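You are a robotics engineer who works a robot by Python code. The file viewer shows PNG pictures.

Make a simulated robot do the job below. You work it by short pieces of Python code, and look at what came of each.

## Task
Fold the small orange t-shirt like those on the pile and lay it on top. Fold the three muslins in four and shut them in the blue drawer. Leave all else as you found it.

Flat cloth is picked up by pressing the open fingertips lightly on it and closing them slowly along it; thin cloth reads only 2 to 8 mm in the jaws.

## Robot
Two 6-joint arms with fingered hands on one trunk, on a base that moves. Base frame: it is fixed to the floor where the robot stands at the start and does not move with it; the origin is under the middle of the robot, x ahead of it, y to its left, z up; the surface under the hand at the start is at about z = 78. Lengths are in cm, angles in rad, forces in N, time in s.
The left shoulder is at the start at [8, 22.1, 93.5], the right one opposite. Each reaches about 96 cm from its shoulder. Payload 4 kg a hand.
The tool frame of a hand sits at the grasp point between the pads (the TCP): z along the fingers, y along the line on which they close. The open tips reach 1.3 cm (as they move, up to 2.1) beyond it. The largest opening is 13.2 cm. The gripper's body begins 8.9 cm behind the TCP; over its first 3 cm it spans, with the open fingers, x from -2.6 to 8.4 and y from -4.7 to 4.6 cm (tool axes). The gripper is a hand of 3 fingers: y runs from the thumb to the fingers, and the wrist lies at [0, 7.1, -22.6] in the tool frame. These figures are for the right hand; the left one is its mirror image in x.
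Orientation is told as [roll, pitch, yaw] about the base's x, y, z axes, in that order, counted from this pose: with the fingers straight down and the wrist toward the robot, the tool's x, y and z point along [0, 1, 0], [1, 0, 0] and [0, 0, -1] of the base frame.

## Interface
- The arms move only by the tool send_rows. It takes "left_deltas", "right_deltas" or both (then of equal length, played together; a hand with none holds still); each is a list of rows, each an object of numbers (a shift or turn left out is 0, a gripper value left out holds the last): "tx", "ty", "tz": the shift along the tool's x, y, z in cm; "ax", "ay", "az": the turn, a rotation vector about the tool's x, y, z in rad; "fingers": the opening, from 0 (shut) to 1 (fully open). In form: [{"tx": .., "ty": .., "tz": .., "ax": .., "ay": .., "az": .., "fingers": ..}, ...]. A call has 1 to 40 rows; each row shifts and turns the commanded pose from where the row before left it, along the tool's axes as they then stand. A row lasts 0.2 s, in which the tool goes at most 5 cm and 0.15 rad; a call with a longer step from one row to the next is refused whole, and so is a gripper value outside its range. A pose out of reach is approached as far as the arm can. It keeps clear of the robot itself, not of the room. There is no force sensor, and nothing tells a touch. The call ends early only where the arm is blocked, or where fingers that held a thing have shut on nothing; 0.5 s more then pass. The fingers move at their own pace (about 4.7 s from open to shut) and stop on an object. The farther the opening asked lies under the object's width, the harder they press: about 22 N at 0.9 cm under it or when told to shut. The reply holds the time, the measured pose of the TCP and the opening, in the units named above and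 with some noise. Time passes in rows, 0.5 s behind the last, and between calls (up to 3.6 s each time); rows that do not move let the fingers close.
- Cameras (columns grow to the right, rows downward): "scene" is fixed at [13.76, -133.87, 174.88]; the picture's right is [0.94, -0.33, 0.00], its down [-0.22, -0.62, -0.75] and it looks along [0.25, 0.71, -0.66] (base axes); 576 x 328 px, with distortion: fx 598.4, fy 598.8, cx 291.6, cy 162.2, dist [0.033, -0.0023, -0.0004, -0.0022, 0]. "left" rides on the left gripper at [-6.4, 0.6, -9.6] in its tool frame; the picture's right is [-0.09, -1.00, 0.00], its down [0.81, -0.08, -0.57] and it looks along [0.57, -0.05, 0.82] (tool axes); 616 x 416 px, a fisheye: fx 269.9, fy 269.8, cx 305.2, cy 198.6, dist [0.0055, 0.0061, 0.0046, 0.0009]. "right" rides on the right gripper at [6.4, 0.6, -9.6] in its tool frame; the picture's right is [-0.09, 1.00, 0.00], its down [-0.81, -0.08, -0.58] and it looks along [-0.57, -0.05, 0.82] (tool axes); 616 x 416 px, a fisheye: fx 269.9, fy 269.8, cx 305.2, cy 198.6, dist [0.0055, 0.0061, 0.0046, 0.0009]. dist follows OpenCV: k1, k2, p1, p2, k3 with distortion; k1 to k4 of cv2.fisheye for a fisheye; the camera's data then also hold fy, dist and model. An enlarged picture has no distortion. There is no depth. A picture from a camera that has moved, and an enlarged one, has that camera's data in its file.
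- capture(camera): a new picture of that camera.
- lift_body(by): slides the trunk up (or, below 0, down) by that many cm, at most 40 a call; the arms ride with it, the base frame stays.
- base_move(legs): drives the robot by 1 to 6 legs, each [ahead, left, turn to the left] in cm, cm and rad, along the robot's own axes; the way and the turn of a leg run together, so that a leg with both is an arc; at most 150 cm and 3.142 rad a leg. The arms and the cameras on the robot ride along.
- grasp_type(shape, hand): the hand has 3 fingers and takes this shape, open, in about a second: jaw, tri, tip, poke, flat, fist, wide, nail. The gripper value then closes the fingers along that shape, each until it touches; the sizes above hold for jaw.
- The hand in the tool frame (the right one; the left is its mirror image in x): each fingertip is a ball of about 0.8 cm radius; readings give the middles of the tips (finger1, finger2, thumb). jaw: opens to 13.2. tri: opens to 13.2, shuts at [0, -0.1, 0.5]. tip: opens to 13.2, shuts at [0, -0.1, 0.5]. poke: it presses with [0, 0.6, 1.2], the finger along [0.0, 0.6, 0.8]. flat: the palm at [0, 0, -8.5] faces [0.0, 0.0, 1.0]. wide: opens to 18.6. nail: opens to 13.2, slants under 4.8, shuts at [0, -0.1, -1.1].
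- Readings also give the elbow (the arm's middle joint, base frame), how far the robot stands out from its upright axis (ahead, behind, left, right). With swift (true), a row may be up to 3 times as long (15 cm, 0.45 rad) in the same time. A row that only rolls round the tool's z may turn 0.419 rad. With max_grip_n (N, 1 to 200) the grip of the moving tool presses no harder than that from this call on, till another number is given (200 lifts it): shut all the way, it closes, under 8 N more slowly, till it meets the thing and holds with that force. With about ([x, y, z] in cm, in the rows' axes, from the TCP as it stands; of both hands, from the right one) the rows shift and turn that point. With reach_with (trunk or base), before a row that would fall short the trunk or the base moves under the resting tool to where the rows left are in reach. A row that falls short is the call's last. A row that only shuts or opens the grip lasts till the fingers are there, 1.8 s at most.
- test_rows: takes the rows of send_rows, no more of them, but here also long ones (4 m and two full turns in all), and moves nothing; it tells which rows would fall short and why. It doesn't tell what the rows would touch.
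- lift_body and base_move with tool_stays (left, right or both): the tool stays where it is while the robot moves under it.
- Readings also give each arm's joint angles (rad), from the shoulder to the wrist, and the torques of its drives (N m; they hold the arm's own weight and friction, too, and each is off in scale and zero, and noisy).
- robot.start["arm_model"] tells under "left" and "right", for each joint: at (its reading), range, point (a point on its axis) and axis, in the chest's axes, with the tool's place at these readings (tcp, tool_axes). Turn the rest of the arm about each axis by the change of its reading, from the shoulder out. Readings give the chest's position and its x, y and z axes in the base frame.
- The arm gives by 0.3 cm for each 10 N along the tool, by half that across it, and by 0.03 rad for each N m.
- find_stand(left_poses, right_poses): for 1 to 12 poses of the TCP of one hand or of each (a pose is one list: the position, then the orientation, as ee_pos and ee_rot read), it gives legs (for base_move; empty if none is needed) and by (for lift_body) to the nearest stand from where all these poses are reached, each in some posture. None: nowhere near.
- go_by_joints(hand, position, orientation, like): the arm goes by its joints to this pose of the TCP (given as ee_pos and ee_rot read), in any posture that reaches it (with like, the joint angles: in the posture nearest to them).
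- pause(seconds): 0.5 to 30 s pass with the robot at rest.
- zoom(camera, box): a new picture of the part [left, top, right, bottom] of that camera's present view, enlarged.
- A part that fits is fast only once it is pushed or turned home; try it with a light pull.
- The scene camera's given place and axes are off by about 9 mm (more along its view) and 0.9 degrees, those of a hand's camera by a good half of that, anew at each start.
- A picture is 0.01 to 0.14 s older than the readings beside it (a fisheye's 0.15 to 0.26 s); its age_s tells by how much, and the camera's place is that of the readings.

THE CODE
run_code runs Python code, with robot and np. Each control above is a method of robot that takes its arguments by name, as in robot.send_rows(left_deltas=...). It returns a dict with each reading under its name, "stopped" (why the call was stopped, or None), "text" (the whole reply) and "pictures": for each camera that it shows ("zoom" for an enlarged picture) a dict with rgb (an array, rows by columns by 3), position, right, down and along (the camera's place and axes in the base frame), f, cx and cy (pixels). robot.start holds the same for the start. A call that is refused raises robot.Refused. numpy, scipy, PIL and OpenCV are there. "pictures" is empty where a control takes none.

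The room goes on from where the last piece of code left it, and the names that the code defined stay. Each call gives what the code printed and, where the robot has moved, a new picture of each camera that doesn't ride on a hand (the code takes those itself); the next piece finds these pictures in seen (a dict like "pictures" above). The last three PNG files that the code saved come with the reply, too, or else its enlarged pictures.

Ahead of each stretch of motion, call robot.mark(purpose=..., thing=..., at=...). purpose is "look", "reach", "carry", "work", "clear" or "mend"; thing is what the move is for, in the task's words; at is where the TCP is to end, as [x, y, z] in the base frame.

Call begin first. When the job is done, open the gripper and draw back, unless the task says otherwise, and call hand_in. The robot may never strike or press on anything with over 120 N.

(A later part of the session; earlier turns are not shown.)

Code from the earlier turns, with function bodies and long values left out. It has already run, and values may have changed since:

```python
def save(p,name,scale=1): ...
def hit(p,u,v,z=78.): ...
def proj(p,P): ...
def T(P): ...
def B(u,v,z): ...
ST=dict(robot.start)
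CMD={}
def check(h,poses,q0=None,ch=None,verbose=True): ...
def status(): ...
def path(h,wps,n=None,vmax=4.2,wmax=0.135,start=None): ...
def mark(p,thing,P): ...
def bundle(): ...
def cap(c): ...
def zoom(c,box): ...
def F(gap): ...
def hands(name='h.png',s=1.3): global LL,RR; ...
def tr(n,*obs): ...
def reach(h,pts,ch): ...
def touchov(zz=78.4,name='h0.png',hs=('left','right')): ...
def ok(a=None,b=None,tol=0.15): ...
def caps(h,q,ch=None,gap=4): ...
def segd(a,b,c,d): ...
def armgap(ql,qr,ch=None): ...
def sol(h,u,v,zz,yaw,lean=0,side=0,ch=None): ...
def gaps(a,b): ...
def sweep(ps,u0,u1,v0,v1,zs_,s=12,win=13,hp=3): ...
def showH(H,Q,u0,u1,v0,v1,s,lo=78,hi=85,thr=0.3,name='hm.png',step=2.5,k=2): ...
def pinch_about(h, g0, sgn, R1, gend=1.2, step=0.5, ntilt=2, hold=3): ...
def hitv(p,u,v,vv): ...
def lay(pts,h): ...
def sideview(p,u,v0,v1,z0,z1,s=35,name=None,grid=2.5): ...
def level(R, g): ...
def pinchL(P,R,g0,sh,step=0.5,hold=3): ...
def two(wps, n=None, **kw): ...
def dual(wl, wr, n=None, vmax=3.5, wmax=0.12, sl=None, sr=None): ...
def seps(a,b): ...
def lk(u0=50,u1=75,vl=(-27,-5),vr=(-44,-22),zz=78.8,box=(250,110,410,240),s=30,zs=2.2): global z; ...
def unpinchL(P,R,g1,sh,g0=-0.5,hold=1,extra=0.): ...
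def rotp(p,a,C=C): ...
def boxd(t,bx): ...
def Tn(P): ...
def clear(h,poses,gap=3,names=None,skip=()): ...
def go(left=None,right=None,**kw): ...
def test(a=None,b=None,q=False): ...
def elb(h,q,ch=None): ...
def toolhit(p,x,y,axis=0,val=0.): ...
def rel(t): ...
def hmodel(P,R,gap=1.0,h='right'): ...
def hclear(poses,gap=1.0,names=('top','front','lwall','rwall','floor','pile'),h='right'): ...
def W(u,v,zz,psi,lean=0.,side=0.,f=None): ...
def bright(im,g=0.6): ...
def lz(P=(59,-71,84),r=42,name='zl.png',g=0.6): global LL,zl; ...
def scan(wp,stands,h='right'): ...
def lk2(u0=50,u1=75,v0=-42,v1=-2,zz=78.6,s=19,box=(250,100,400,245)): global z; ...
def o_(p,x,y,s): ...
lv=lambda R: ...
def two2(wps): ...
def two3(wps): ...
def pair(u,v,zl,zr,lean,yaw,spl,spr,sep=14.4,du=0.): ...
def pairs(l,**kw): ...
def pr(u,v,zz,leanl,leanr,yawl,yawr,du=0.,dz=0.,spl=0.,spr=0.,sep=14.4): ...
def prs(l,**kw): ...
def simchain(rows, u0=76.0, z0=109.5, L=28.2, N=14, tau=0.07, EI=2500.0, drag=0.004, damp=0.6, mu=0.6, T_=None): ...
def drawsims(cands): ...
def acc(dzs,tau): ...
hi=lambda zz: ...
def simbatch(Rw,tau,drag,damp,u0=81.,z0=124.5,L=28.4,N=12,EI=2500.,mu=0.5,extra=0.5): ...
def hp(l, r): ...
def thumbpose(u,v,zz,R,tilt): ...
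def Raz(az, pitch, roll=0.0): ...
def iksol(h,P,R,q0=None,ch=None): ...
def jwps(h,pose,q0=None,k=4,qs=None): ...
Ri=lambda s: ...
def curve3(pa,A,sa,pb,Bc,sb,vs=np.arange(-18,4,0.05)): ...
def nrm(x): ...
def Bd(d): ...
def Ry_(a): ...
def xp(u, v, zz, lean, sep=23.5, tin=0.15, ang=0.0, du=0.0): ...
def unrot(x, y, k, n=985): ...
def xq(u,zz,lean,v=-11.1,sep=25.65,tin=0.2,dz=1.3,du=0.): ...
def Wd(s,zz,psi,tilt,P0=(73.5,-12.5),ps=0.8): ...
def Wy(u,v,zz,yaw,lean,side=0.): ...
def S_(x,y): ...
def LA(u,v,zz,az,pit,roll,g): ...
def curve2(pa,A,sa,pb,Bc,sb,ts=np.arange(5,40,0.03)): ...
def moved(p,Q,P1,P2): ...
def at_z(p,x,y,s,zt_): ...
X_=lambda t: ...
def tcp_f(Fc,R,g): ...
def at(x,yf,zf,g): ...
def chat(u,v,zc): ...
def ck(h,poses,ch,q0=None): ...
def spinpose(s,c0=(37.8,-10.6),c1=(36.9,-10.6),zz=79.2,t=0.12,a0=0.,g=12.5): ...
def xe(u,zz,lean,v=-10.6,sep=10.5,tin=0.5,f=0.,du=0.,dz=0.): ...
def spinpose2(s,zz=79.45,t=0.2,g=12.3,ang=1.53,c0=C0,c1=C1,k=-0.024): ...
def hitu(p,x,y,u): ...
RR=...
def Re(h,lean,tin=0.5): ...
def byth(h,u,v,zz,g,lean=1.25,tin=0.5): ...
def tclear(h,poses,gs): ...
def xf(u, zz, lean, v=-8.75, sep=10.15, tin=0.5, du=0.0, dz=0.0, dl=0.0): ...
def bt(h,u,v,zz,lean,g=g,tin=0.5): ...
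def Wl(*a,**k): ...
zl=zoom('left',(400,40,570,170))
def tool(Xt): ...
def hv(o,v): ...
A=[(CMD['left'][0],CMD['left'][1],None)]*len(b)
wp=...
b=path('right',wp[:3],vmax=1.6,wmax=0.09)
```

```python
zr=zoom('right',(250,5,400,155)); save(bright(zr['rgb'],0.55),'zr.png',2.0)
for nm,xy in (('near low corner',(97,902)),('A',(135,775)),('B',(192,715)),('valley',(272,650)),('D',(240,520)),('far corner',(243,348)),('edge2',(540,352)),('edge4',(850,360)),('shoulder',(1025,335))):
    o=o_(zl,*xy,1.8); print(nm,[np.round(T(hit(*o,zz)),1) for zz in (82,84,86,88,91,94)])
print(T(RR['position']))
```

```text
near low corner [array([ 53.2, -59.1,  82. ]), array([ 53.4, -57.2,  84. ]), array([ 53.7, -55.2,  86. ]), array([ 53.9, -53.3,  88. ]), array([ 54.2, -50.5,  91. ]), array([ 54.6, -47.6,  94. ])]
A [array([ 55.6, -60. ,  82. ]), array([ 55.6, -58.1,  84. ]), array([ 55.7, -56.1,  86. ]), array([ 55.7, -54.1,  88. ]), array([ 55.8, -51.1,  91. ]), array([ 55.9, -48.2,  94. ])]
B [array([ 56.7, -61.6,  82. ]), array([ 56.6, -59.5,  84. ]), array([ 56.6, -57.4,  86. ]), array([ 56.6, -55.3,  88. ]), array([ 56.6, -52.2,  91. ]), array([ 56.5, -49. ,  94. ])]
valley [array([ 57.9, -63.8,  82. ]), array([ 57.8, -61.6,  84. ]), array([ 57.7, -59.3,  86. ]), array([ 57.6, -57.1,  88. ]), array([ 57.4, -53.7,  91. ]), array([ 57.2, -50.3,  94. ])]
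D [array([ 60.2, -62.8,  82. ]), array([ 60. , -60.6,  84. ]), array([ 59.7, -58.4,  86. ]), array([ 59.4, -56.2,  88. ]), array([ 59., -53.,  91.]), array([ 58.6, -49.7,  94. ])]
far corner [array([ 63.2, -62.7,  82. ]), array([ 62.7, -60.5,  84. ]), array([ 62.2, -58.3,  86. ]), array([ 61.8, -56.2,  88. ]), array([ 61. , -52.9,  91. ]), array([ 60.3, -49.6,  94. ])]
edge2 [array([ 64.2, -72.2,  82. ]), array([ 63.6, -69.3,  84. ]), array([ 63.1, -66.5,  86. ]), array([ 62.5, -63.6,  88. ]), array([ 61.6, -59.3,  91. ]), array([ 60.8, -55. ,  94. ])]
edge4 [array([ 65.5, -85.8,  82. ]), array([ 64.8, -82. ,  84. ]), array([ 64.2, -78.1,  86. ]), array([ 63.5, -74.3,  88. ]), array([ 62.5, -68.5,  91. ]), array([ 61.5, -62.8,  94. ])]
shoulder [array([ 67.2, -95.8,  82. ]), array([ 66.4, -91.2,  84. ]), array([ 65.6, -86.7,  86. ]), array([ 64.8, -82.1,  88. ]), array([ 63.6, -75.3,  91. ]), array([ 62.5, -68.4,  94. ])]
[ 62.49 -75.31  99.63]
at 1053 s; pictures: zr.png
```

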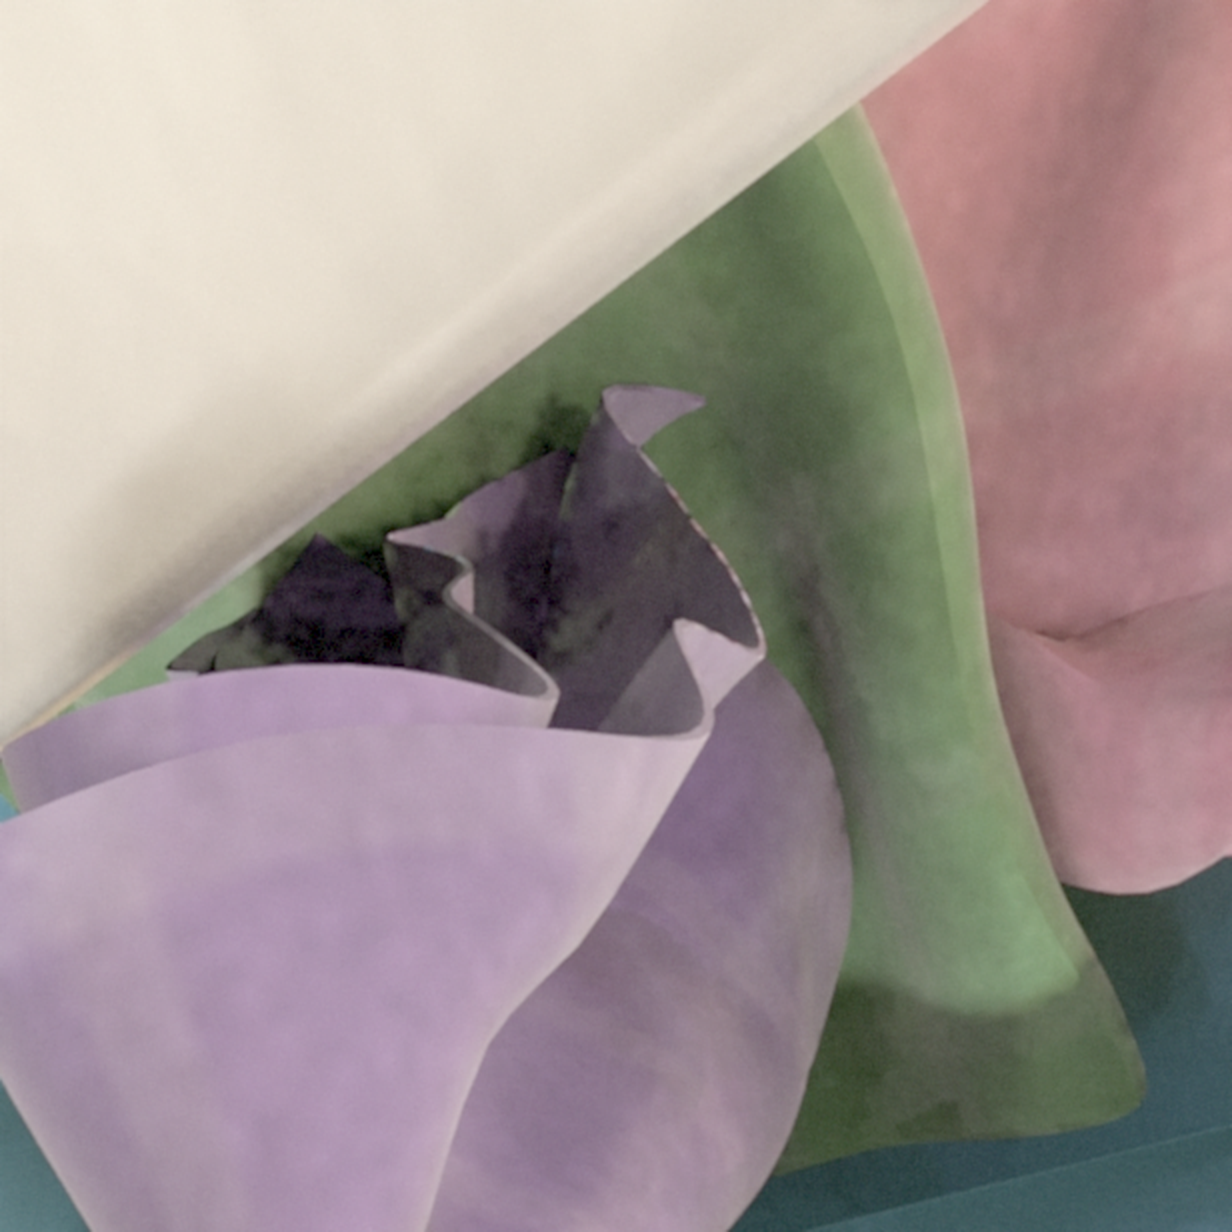

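```python
for nm,xy in (('bottom corner',(705,402)),('knee',(605,392)),('3rd corner',(570,452)),('2nd corner',(317,535))):
    o=o_(zr,*xy,2.0); print(nm,[np.round(T(hit(*o,zz)),1) for zz in (82.5,84)])
wp=[Wl(57.4,-70.3,93.0,0.42,0.11,0.64),Wl(57.5,-73.2,92.2,0.38,0.13,0.7)]
b=path('right',wp,vmax=1.5,wmax=0.09)
print(len(b),hclear(b),clear('right',b,skip=(3,4,5,6,7,8)))
if ok(None,b) and test(None,b):
    go(None,b); status(); print(ST['right_fingertips'])
    RR=cap('right'); lz((58,-67,86),r=55,g=0.6)
    c=proj(RR,B(61,-66,84))[0]; print(c); zr=zoom('right',(c[0]-85,max(c[1]-85,0),c[0]+85,max(c[1]-85,0)+170)); save(bright(zr['rgb'],0.55),'zr.png',1.8)
```

```text
bottom corner [array([ 62.2, -67.6,  82.5]), array([ 62.3, -68.3,  84. ])]
knee [array([ 62.8, -66.7,  82.5]), array([ 62.8, -67.5,  84. ])]
3rd corner [array([ 62.6, -66.1,  82.5]), array([ 62.6, -67. ,  84. ])]
2nd corner [array([ 63.3, -63. ,  82.5]), array([ 63.3, -64.1,  84. ])]
6 {'top': (3.9, 5, 0), 'front': (1.6, 5, 15), 'lwall': (16.7, 0, 20), 'rwall': (9.0, 5, 5), 'floor': (9.4, 5, 0), 'pile': (8.6, 0, 10)} {'pile': (25.3, 0, 2), 'case': (10.8, 5, 2), 'front': (8.0, 5, 2), 'lwall': (33.7, 0, 2), 'rwall': (10.6, 5, 2), 'top': (10.8, 5, 2), 'floor': (18.8, 5, 2)}
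right maxerr 0.01 margins [1.3  1.13 1.11 1.57 0.27 1.39] dq 0.06 elbow zmin 117.0 qend [ 0.56  0.09  0.    1.24  1.29 -1.73  1.43]
left T [ 52.92 -39.85 101.44] err [-0.1   0.06  0.02] rot err 0.002 gap 3.16 q [ 0.22 -0.26  0.    1.83  1.41 -1.6   1.29]
right T [ 57.4  -73.14  92.24] err [-0.1   0.06  0.04] rot err 0.006 gap 0.0 q [ 0.56  0.09  0.    1.25  1.29 -1.74  1.44]
t 1058.1 chest [ 11.32 -48.42 154.57] stopped None
[[1.19, 0.36, 0.59], [-1.25, 0.5, 0.6], [-0.05, -0.73, 0.46]]
[283.307  97.671]
at 1059 s; pictures: scene, zl.png, zr.png
```

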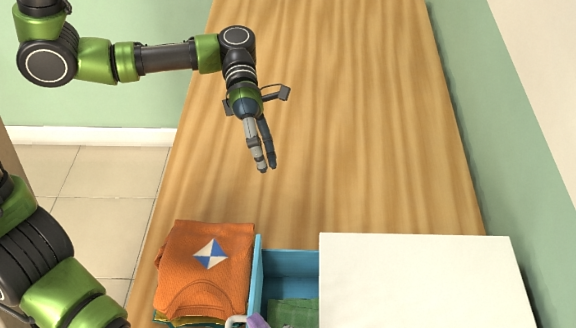

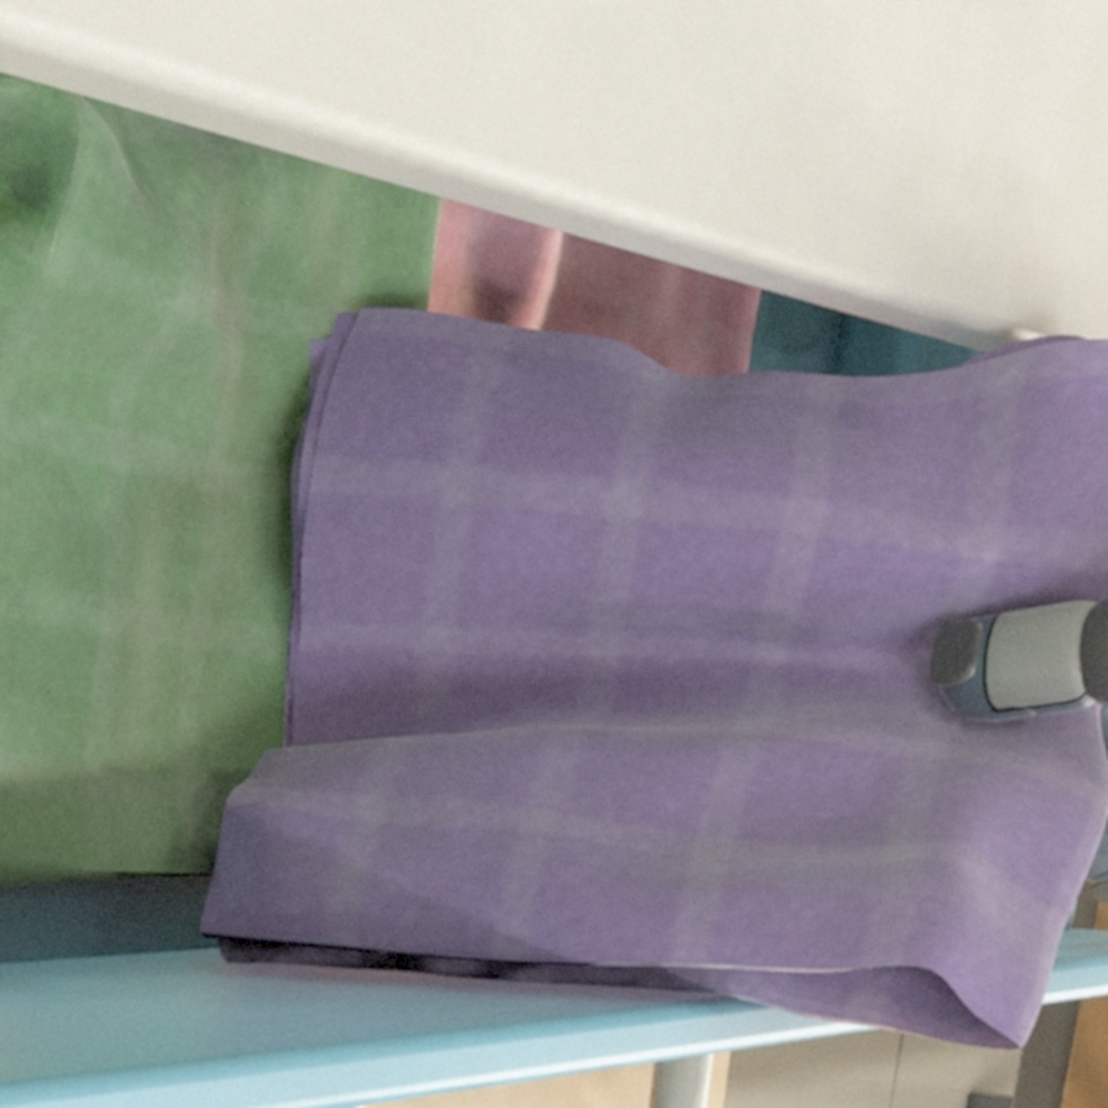

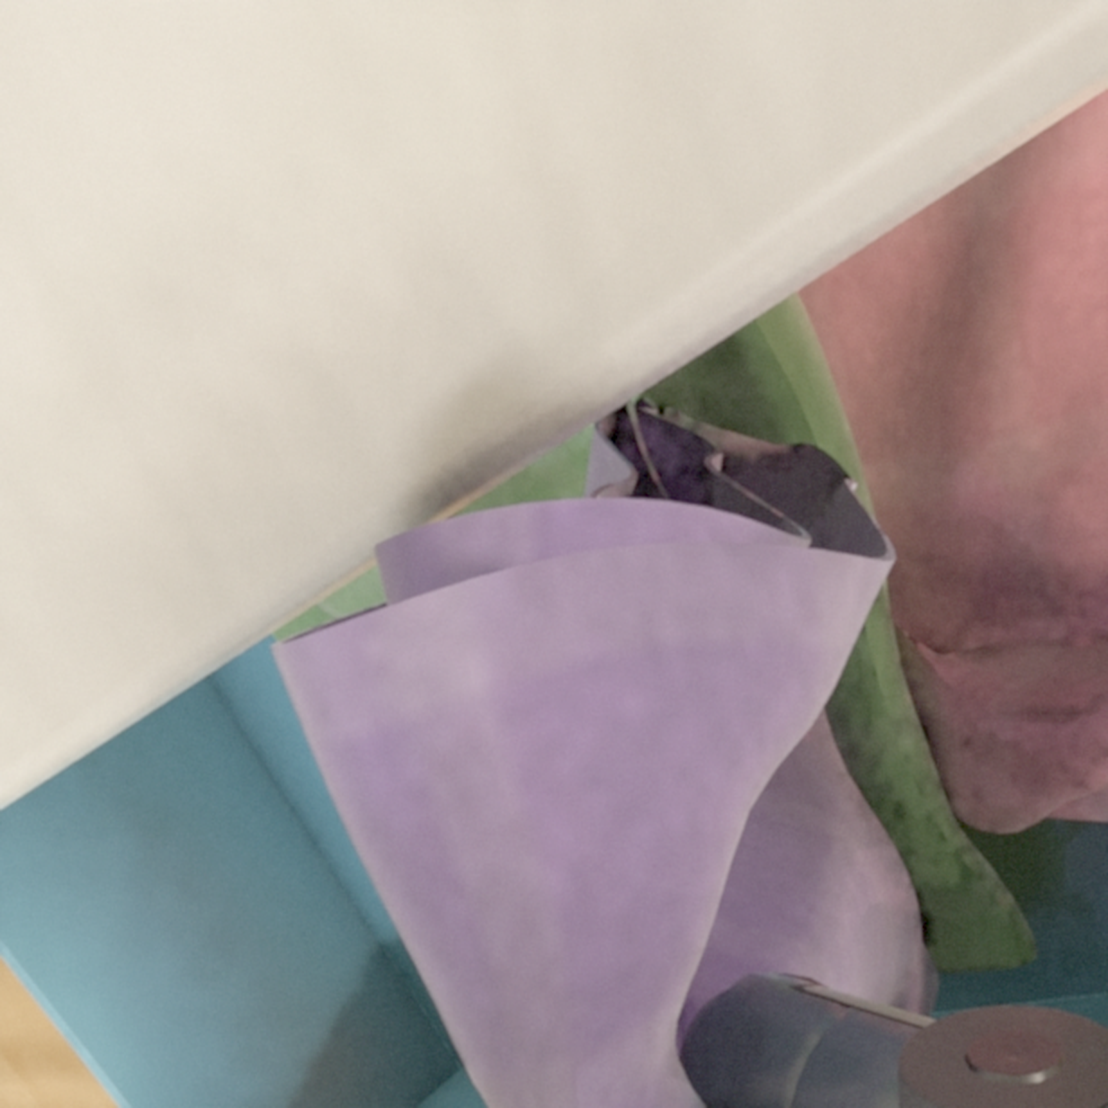

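```python
wp=[Wl(57.6,-75,89.8,0.36,0.14,0.65),Wl(57.8,-76.3,86.8,0.3,0.17,0.55)]
b=path('right',wp,vmax=1.4,wmax=0.08)
wp2=[Wl(59.4,-76.9,86.4,0.2,0.22,0.52),Wl(61.1,-77.6,86.1,0.1,0.28,0.48)]
b2=path('right',wp2,vmax=1.2,wmax=0.08,start=b[-1][:2])
print(len(b),hclear(b),hclear(b2),clear('right',b+b2,skip=(3,4,5,6,7,8)))
if ok(None,b+b2) and test(None,b+b2) and min(v[0] for v in hclear(b).values())>0.4:
    go(None,b); status(); print(ST['right_fingertips'])
    hands('h0.png'); lz((58,-70,85),r=50,g=0.6)
```

```text
6 {'top': (1.5, 5, 44), 'front': (0.9, 2, 15), 'lwall': (21.8, 0, 20), 'rwall': (4.9, 5, 6), 'floor': (4.3, 5, 0), 'pile': (12.4, 0, 10)} {'top': (1.4, 4, 22), 'front': (1.4, 0, 18), 'lwall': (24.1, 0, 22), 'rwall': (3.8, 4, 6), 'floor': (3.4, 4, 10), 'pile': (14.1, 0, 20)} {'pile': (27.8, 5, 1), 'case': (7.2, 10, 2), 'front': (5.1, 8, 2), 'lwall': (37.8, 6, 1), 'rwall': (7.7, 7, 2), 'top': (7.4, 10, 2), 'floor': (15.9, 9, 2)}
right maxerr 0.01 margins [1.28 1.25 0.97 1.58 0.27 1.58] dq 0.07 elbow zmin 117.7 qend [ 0.56  0.2   0.    1.    1.1  -1.65  0.92]
left T [ 52.91 -39.85 101.44] err [-0.11  0.06  0.02] rot err 0.002 gap 3.16 q [ 0.22 -0.26  0.    1.83  1.41 -1.6   1.29]
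right T [ 57.7  -76.22  86.82] err [-0.1   0.08  0.02] rot err 0.003 gap 0.0 q [ 0.58  0.13  0.    1.1   1.15 -1.68  1.19]
t 1064.4 chest [ 11.3  -48.41 154.57] stopped None
[[1.19, 0.36, 0.59], [-1.25, 0.5, 0.6], [-0.05, -0.73, 0.46]]
at 1065 s; pictures: scene, h0.png, zl.png
```

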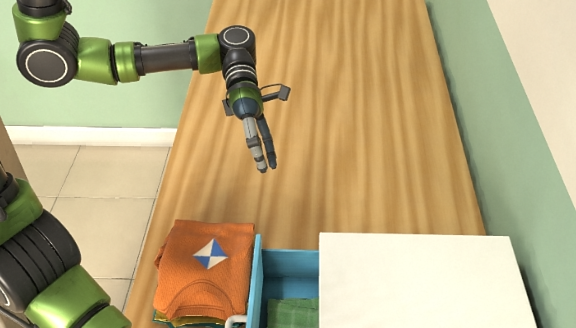

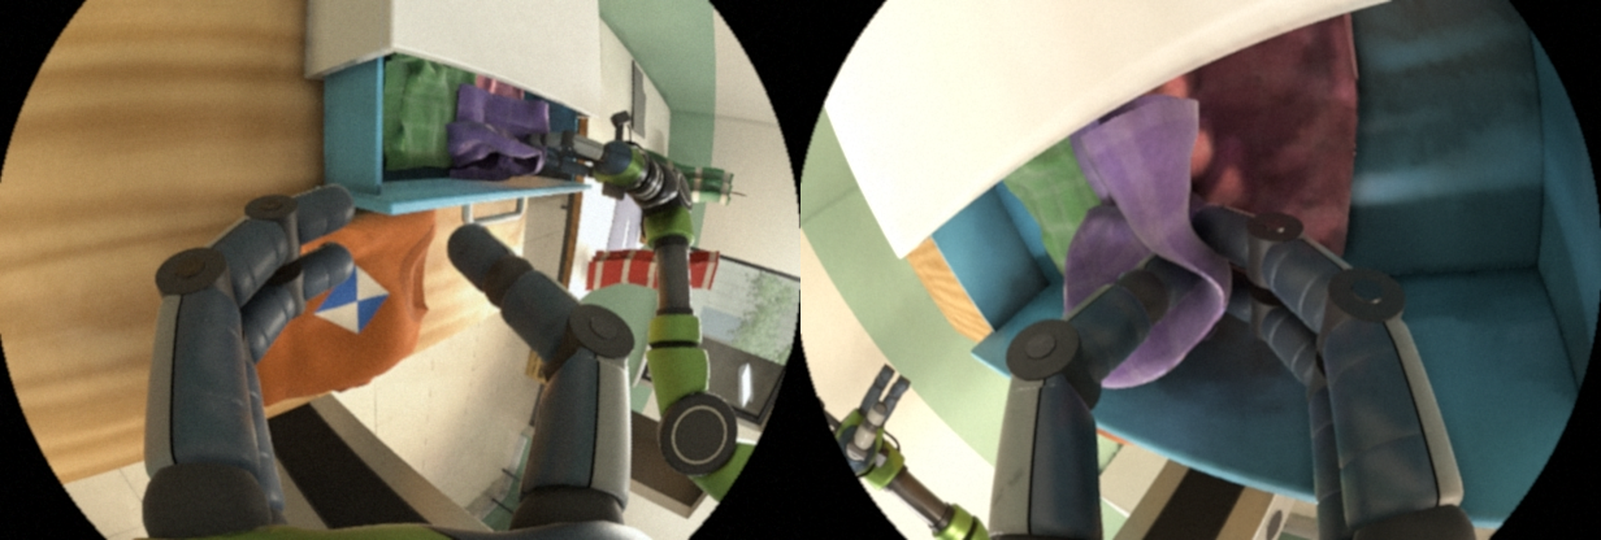

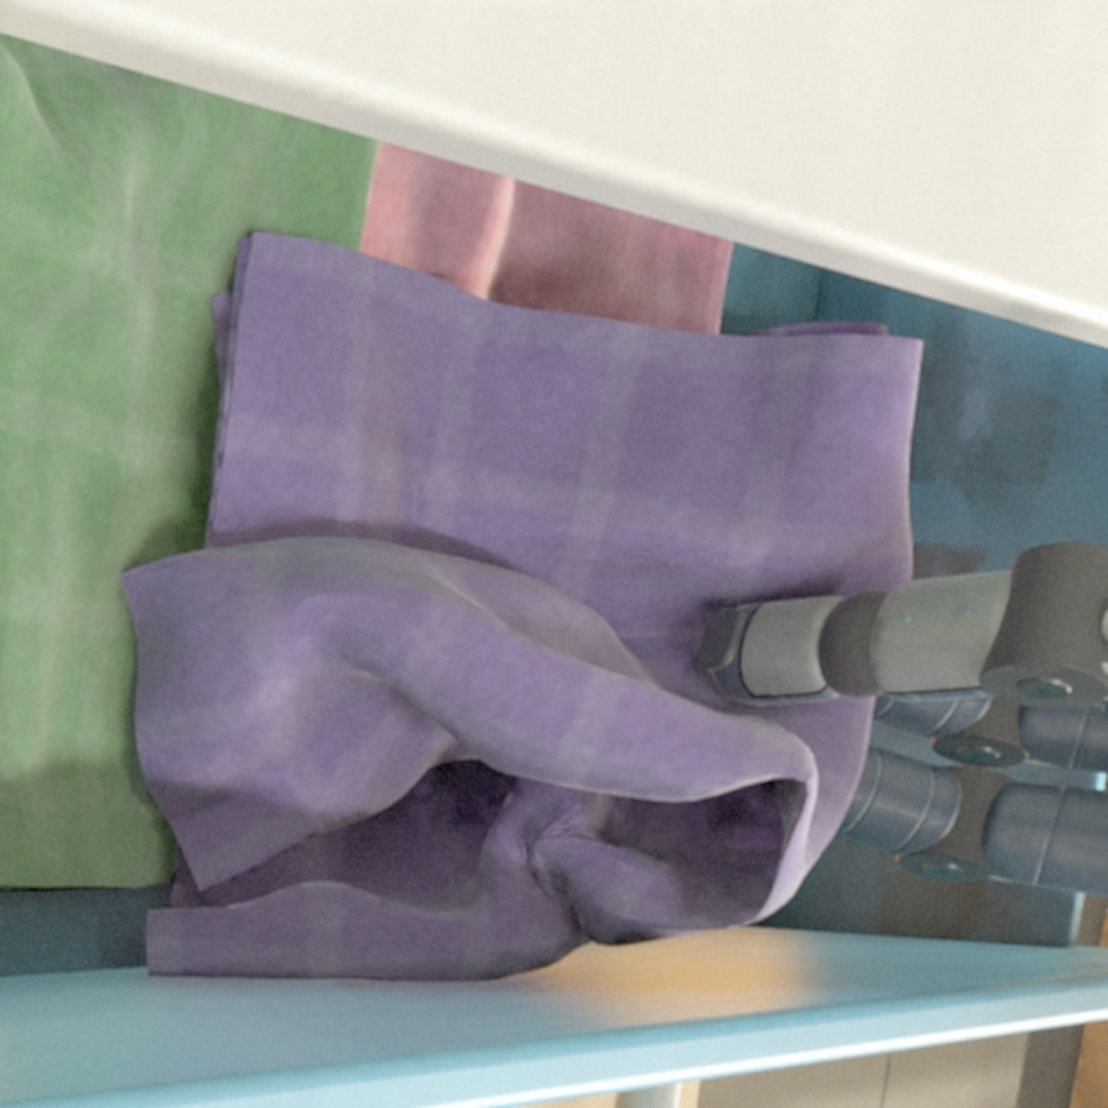

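```python
wp2=[Wl(59.3,-76.9,86.8,0.18,0.22,0.56),Wl(61.1,-77.8,87.1,0.0,0.3,0.58)]
b=path('right',wp2,vmax=1.2,wmax=0.08)
print(len(b),hclear(b),clear('right',b,skip=(3,4,5,6,7,8)))
if ok(None,b) and test(None,b) and min(v[0] for v in hclear(b).values())>0.4:
    go(None,b); status(); print(ST['right_fingertips'])
    hands('h0.png'); lz((58,-70,85),r=50,g=0.6)
```

```text
6 {'top': (1.4, 5, 6), 'front': (1.4, 0, 18), 'lwall': (24.2, 0, 22), 'rwall': (3.5, 5, 6), 'floor': (4.2, 3, 10), 'pile': (14.1, 0, 20)} {'pile': (27.9, 0, 1), 'case': (6.9, 5, 2), 'front': (5.0, 2, 2), 'lwall': (37.9, 0, 1), 'rwall': (7.6, 2, 2), 'top': (7.3, 5, 2), 'floor': (15.7, 4, 2)}
right maxerr 0.02 margins [1.27 1.3  0.88 1.71 0.26 1.85] dq 0.08 elbow zmin 118.1 qend [ 0.59  0.25  0.    0.91  1.14 -1.75  0.81]
left T [ 52.9  -39.86 101.45] err [-0.12  0.05  0.03] rot err 0.002 gap 3.16 q [ 0.22 -0.26  0.    1.83  1.41 -1.6   1.29]
right T [ 61.05 -77.72  87.09] err [-0.05  0.08 -0.01] rot err 0.005 gap 0.0 q [ 0.59  0.24  0.    0.94  1.14 -1.75  0.82]
t 1070.5 chest [ 11.32 -48.43 154.57] stopped None
[[1.19, 0.36, 0.59], [-1.25, 0.5, 0.6], [-0.05, -0.73, 0.46]]
at 1071 s; pictures: scene, h0.png, zl.png
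```

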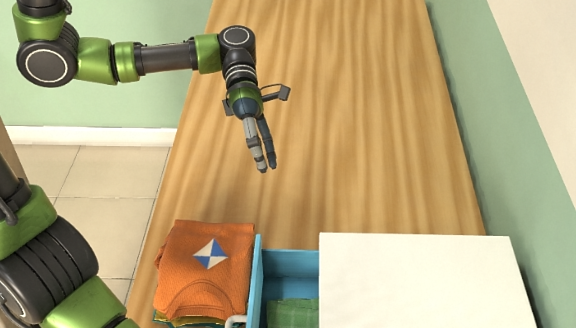

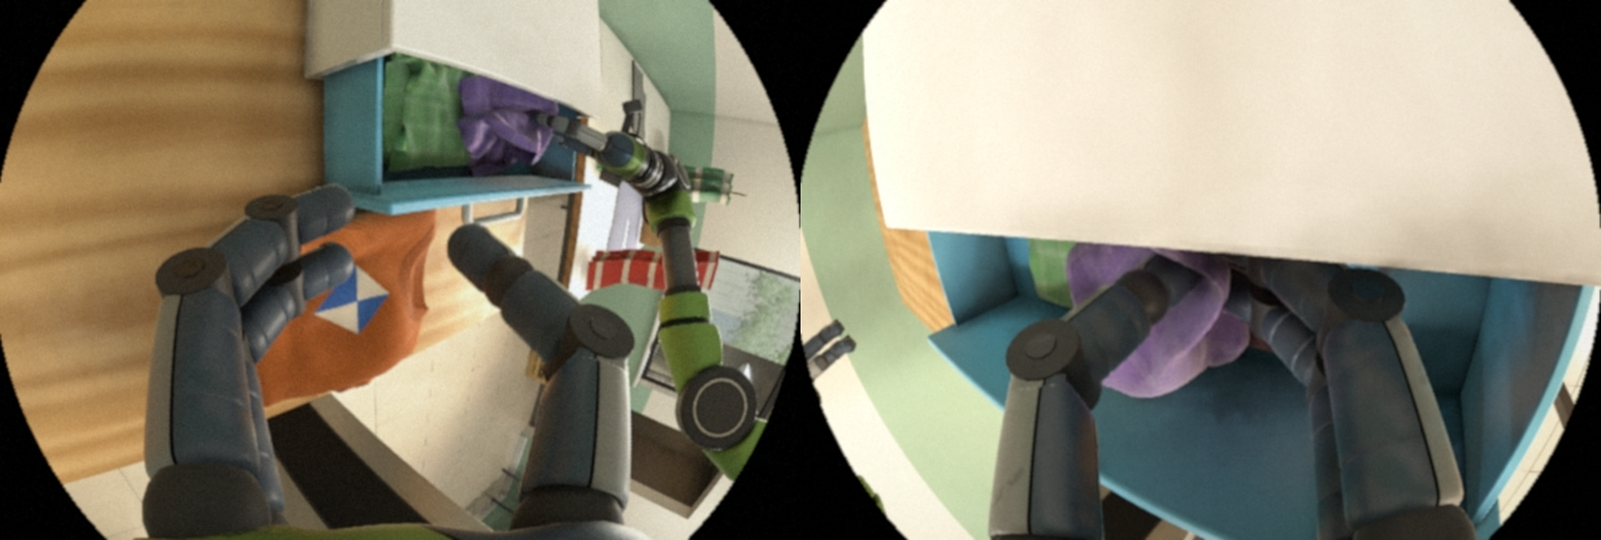

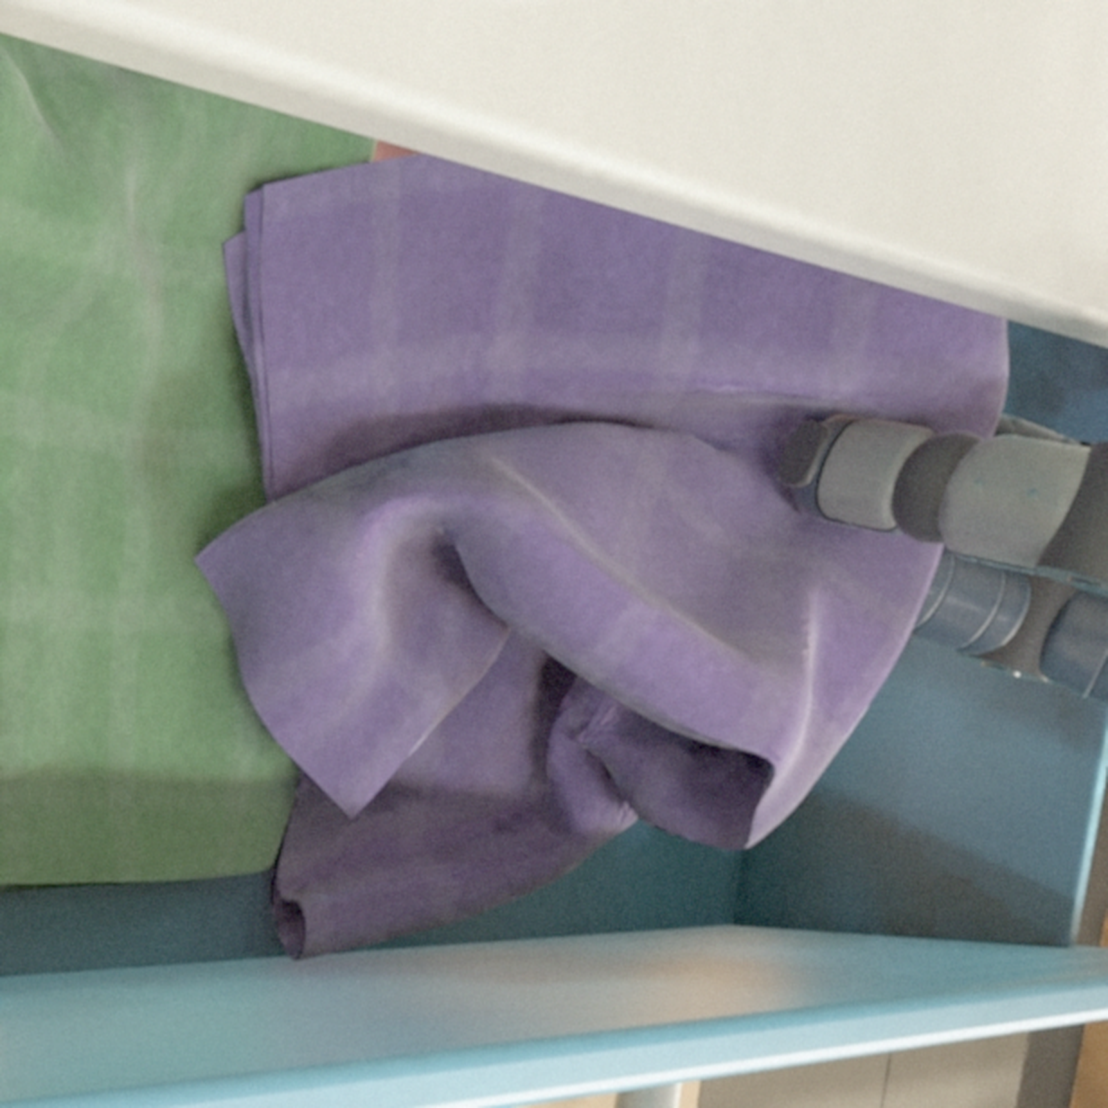

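```python
wp=[Wl(58.3,-76.8,87.3,0.2,0.15,0.48),Wl(57.7,-74.6,90.3,0.28,0.1,0.42),Wl(57.6,-70.3,94.5,0.28,0.08,0.33),Wl(57.7,-64.8,98.4,0.25,0.08,0.22),Wl(57.8,-59.6,99.6,0.25,0.1,0.22)]
b=path('right',wp,vmax=2.0,wmax=0.09)
A=[(CMD['left'][0],CMD['left'][1],None)]*len(b)
print(len(b),hclear(b),gaps(A,b))
if ok(None,b) and test(None,b):
    mark('mend','purple muslin',wp[-1][0]); go(None,b); status(); print(ST['right_fingertips'])
    hands('h0.png'); lz((58,-59,91),r=72,g=0.6)
```

```text
16 {'top': (1.8, 0, 22), 'front': (1.7, 4, 15), 'lwall': (12.7, 15, 20), 'rwall': (3.5, 0, 6), 'floor': (4.3, 0, 10), 'pile': (11.4, 9, 10)} (12.2, 8, 7)
right maxerr 0.00 margins [1.27 1.07 0.7  1.73 0.26 1.12] dq 0.13 elbow zmin 116.9 qend [-0.02 -0.08  0.    1.86  0.83 -1.47  1.88]
left T [ 52.91 -39.8  101.44] err [-0.11  0.11  0.02] rot err 0.002 gap 3.16 q [ 0.22 -0.26  0.    1.83  1.41 -1.6   1.29]
right T [ 57.75 -59.48  99.67] err [-0.05  0.12  0.07] rot err 0.004 gap 0.0 q [-0.02 -0.08  0.    1.87  0.83 -1.48  1.89]
t 1078.7 chest [ 11.3  -48.34 154.57] stopped None
[[1.19, 0.36, 0.59], [-1.25, 0.5, 0.6], [-0.05, -0.73, 0.46]]
at 1080 s; pictures: scene, h0.png, zl.png
```

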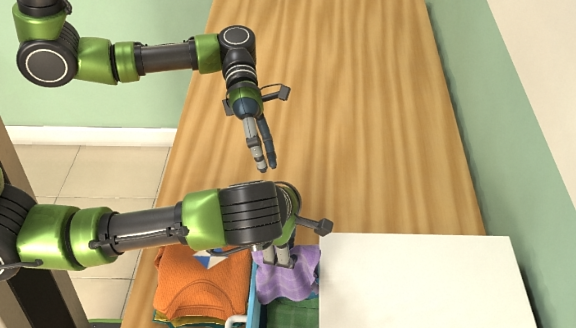

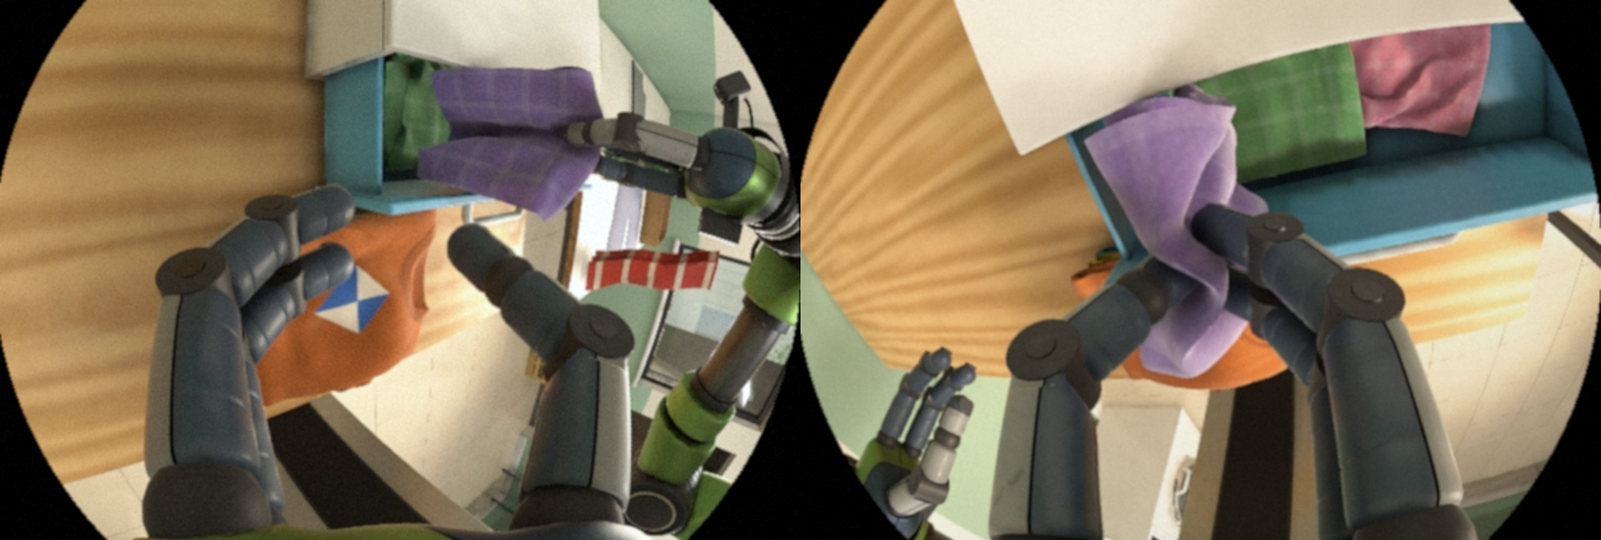

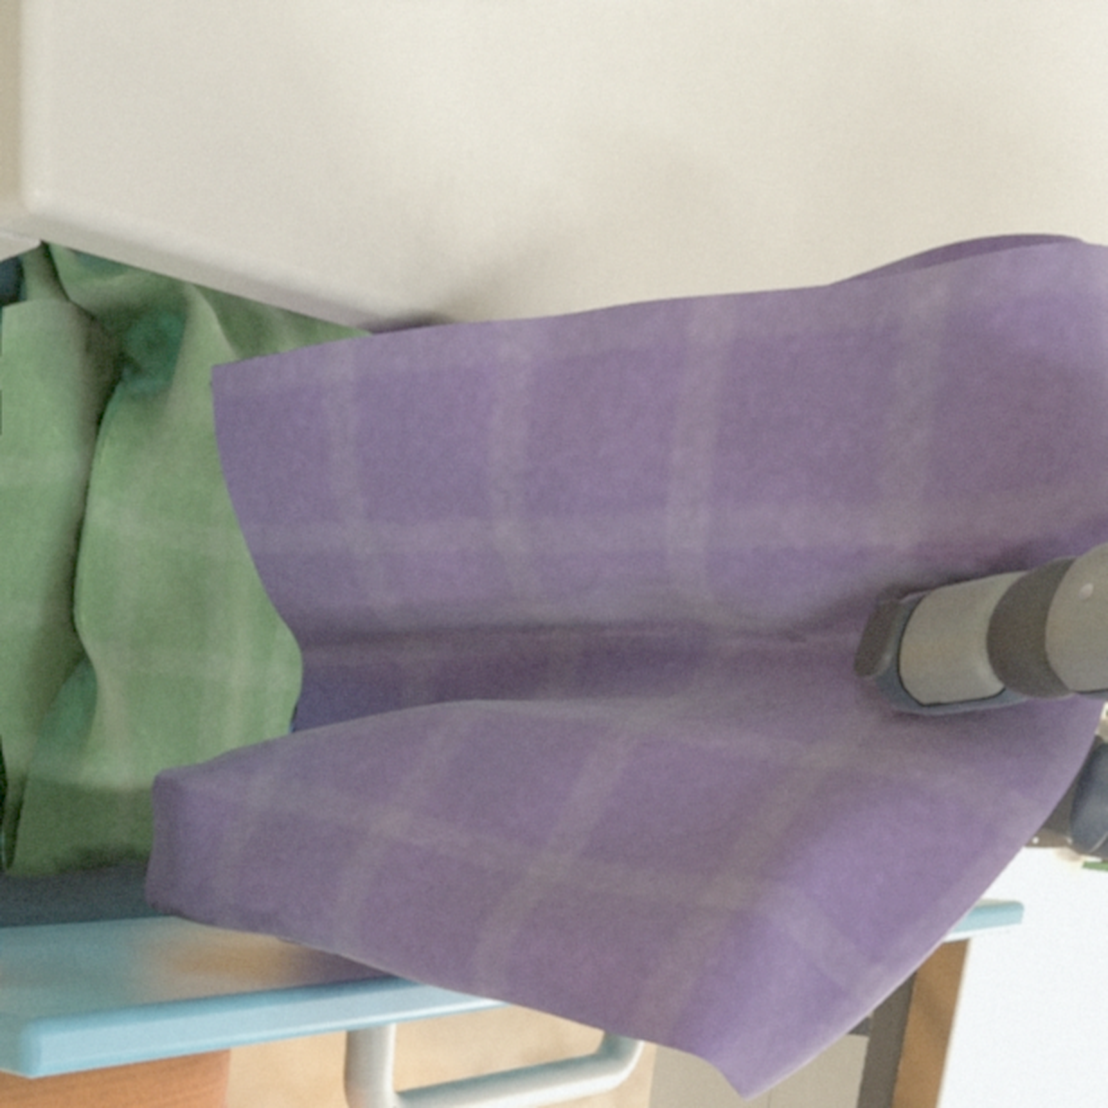

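```python
wp=[Wl(58.4,-60.0,97.8,0.18,0.14,0.38),Wl(58.7,-62.5,95.8,0.15,0.16,0.5),Wl(58.8,-66,94.7,0.15,0.17,0.61),Wl(58.9,-69.3,93.2,0.15,0.17,0.68)]
b=path('right',wp,vmax=1.5,wmax=0.08)
print(len(b),hclear(b))
if ok(None,b) and test(None,b):
    mark('carry','purple muslin',B(60.7,-77.5,85.6)); go(None,b); status(); print(ST['right_fingertips'])
    hands('h0.png'); lz((58,-65,87),r=60,g=0.6)
    c=proj(RR,B(58.5,-64,84))[0]; zr=zoom('right',(c[0]-100,max(c[1]-90,0),c[0]+100,max(c[1]-90,0)+200)); save(bright(zr['rgb'],0.55),'zr.png',1.6)
```

```text
12 {'top': (2.1, 10, 0), 'front': (3.8, 11, 15), 'lwall': (11.7, 3, 20), 'rwall': (11.7, 11, 40), 'floor': (10.5, 11, 10), 'pile': (9.3, 6, 10)}
right maxerr 0.01 margins [1.41 1.07 0.72 1.57 0.26 1.14] dq 0.09 elbow zmin 116.9 qend [ 0.45  0.07  0.    1.3   1.3  -1.74  1.28]
left T [ 52.9  -39.84 101.45] err [-0.11  0.07  0.03] rot err 0.002 gap 3.16 q [ 0.22 -0.26  0.    1.83  1.41 -1.6   1.29]
right T [ 58.85 -69.24  93.29] err [-0.05  0.06  0.09] rot err 0.005 gap 0.0 q [ 0.45  0.06  0.    1.32  1.3  -1.74  1.3 ]
t 1086.1 chest [ 11.31 -48.39 154.57] stopped None
[[1.19, 0.36, 0.59], [-1.25, 0.5, 0.6], [-0.05, -0.73, 0.46]]
at 1088 s; pictures: scene, h0.png, zl.png, zr.png
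```

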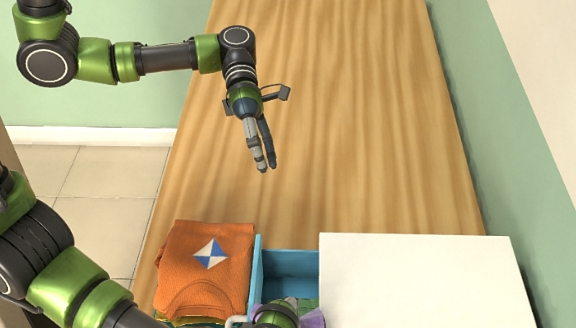

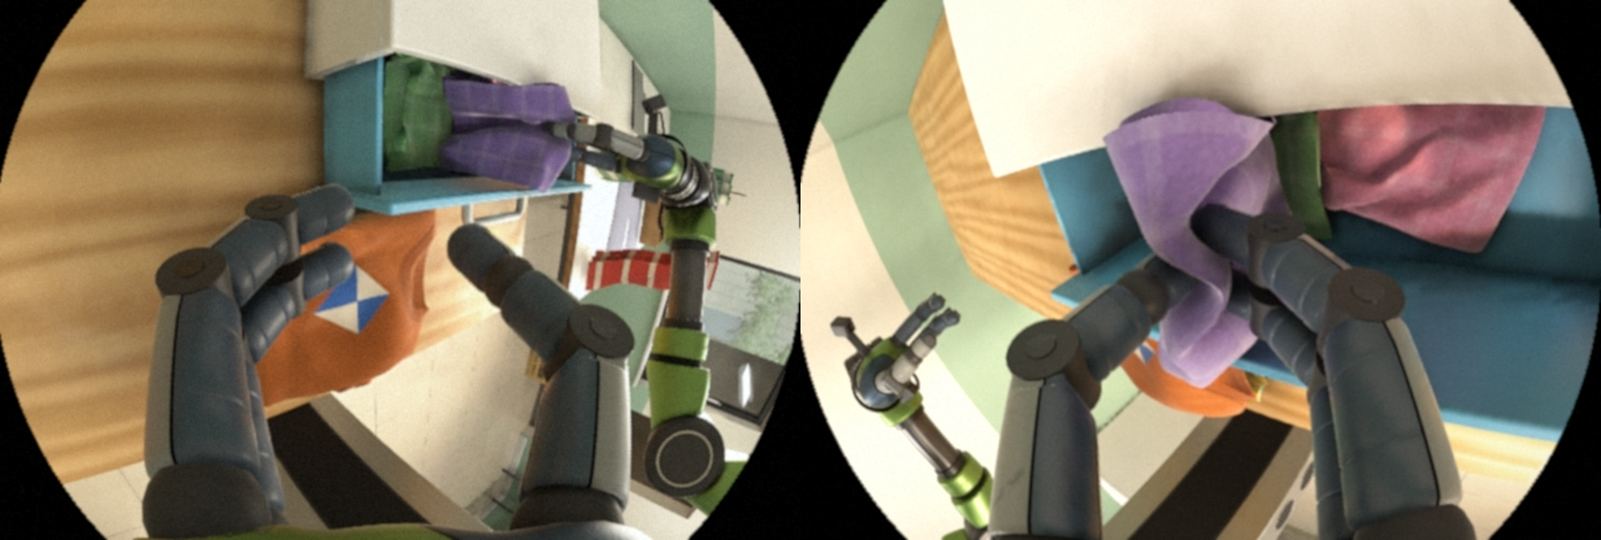

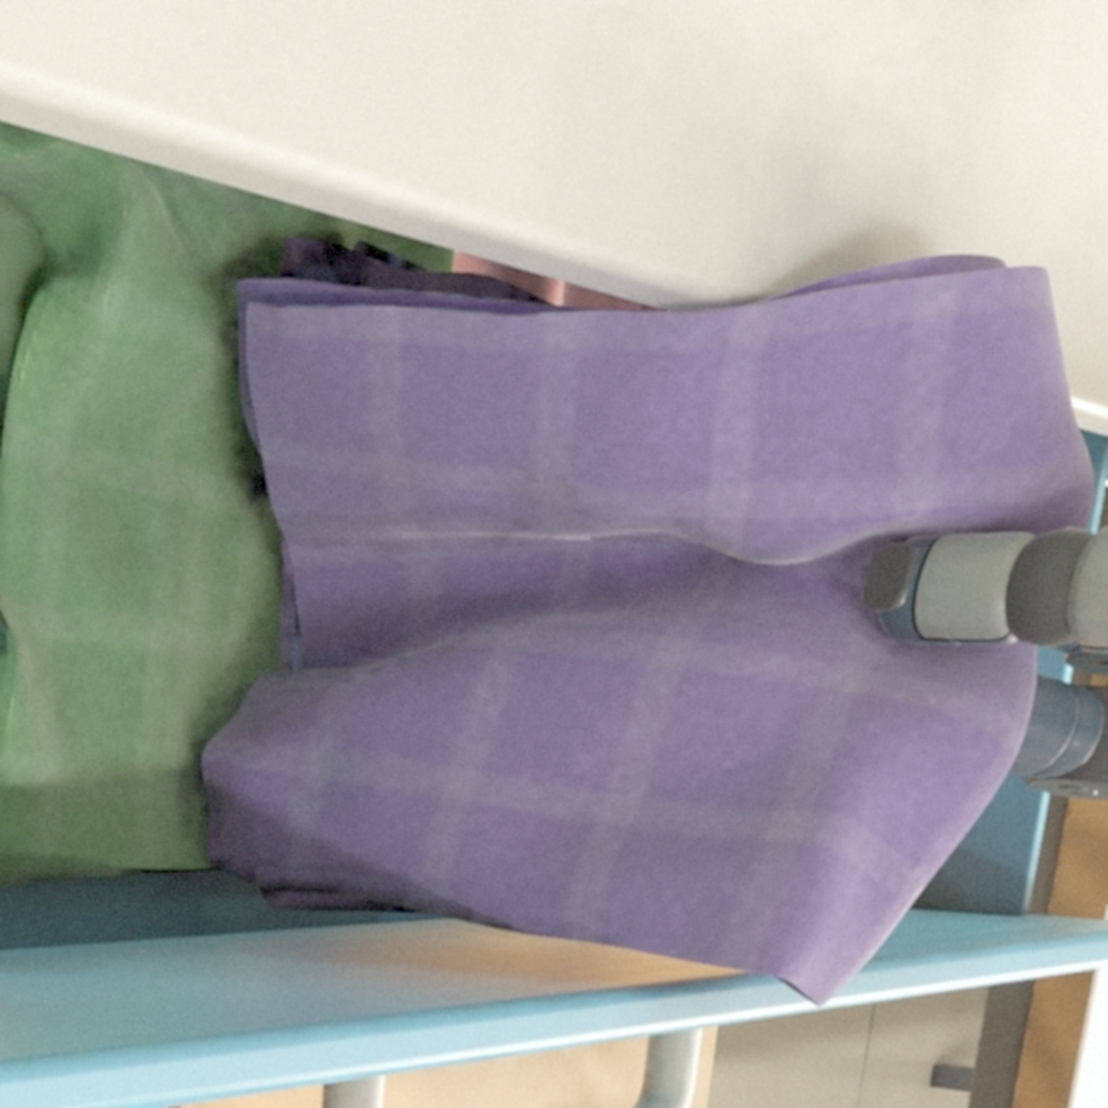

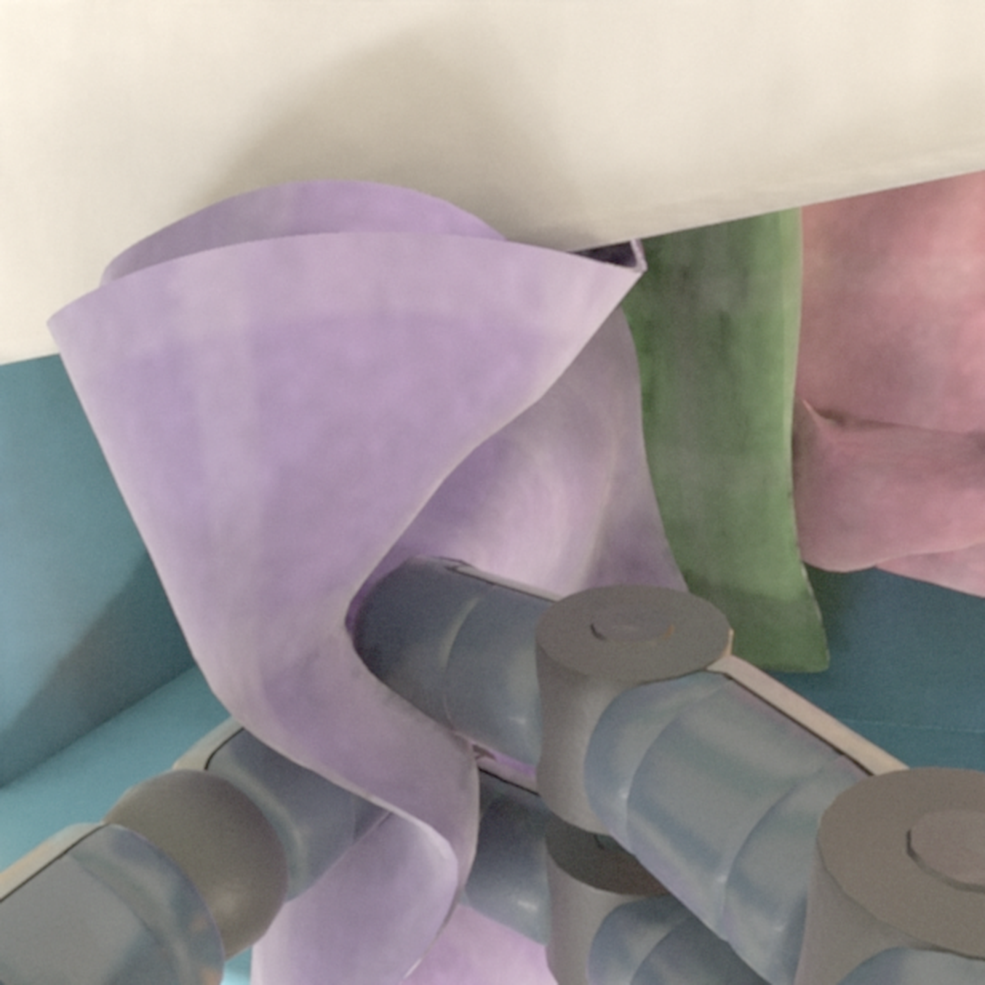

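```python
wp=[Wl(59.2,-71.5,92.3,0.13,0.19,0.71),Wl(59.6,-73.9,90.9,0.1,0.22,0.73)]
b=path('right',wp,vmax=1.4,wmax=0.08)
print(len(b),hclear(b),clear('right',b,skip=(3,4,5,6,7,8)))
if ok(None,b) and test(None,b):
    go(None,b); status(); print(ST['right_fingertips'])
    hands('h0.png'); lz((58,-68,86),r=55,g=0.6)
```

```text
5 {'top': (1.4, 4, 0), 'front': (3.5, 2, 15), 'lwall': (18.3, 0, 20), 'rwall': (7.7, 4, 5), 'floor': (8.1, 4, 10), 'pile': (10.8, 0, 10)} {'pile': (26.7, 0, 2), 'case': (8.0, 4, 2), 'front': (6.0, 4, 2), 'lwall': (35.9, 0, 2), 'rwall': (8.6, 4, 2), 'top': (8.1, 4, 2), 'floor': (16.7, 4, 2)}
right maxerr 0.01 margins [1.3  1.23 1.01 1.56 0.19 1.74] dq 0.07 elbow zmin 117.6 qend [ 0.57  0.19  0.    1.05  1.29 -1.82  1.07]
left T [ 52.9  -39.85 101.45] err [-0.12  0.06  0.03] rot err 0.002 gap 3.16 q [ 0.22 -0.26  0.    1.83  1.41 -1.6   1.29]
right T [ 59.52 -73.84  90.92] err [-0.08  0.06  0.02] rot err 0.008 gap 0.0 q [ 0.56  0.17  0.    1.08  1.29 -1.82  1.09]
t 1093.0 chest [ 11.3  -48.41 154.57] stopped None
[[1.19, 0.36, 0.59], [-1.25, 0.5, 0.6], [-0.05, -0.73, 0.46]]
at 1094 s; pictures: scene, h0.png, zl.png
```

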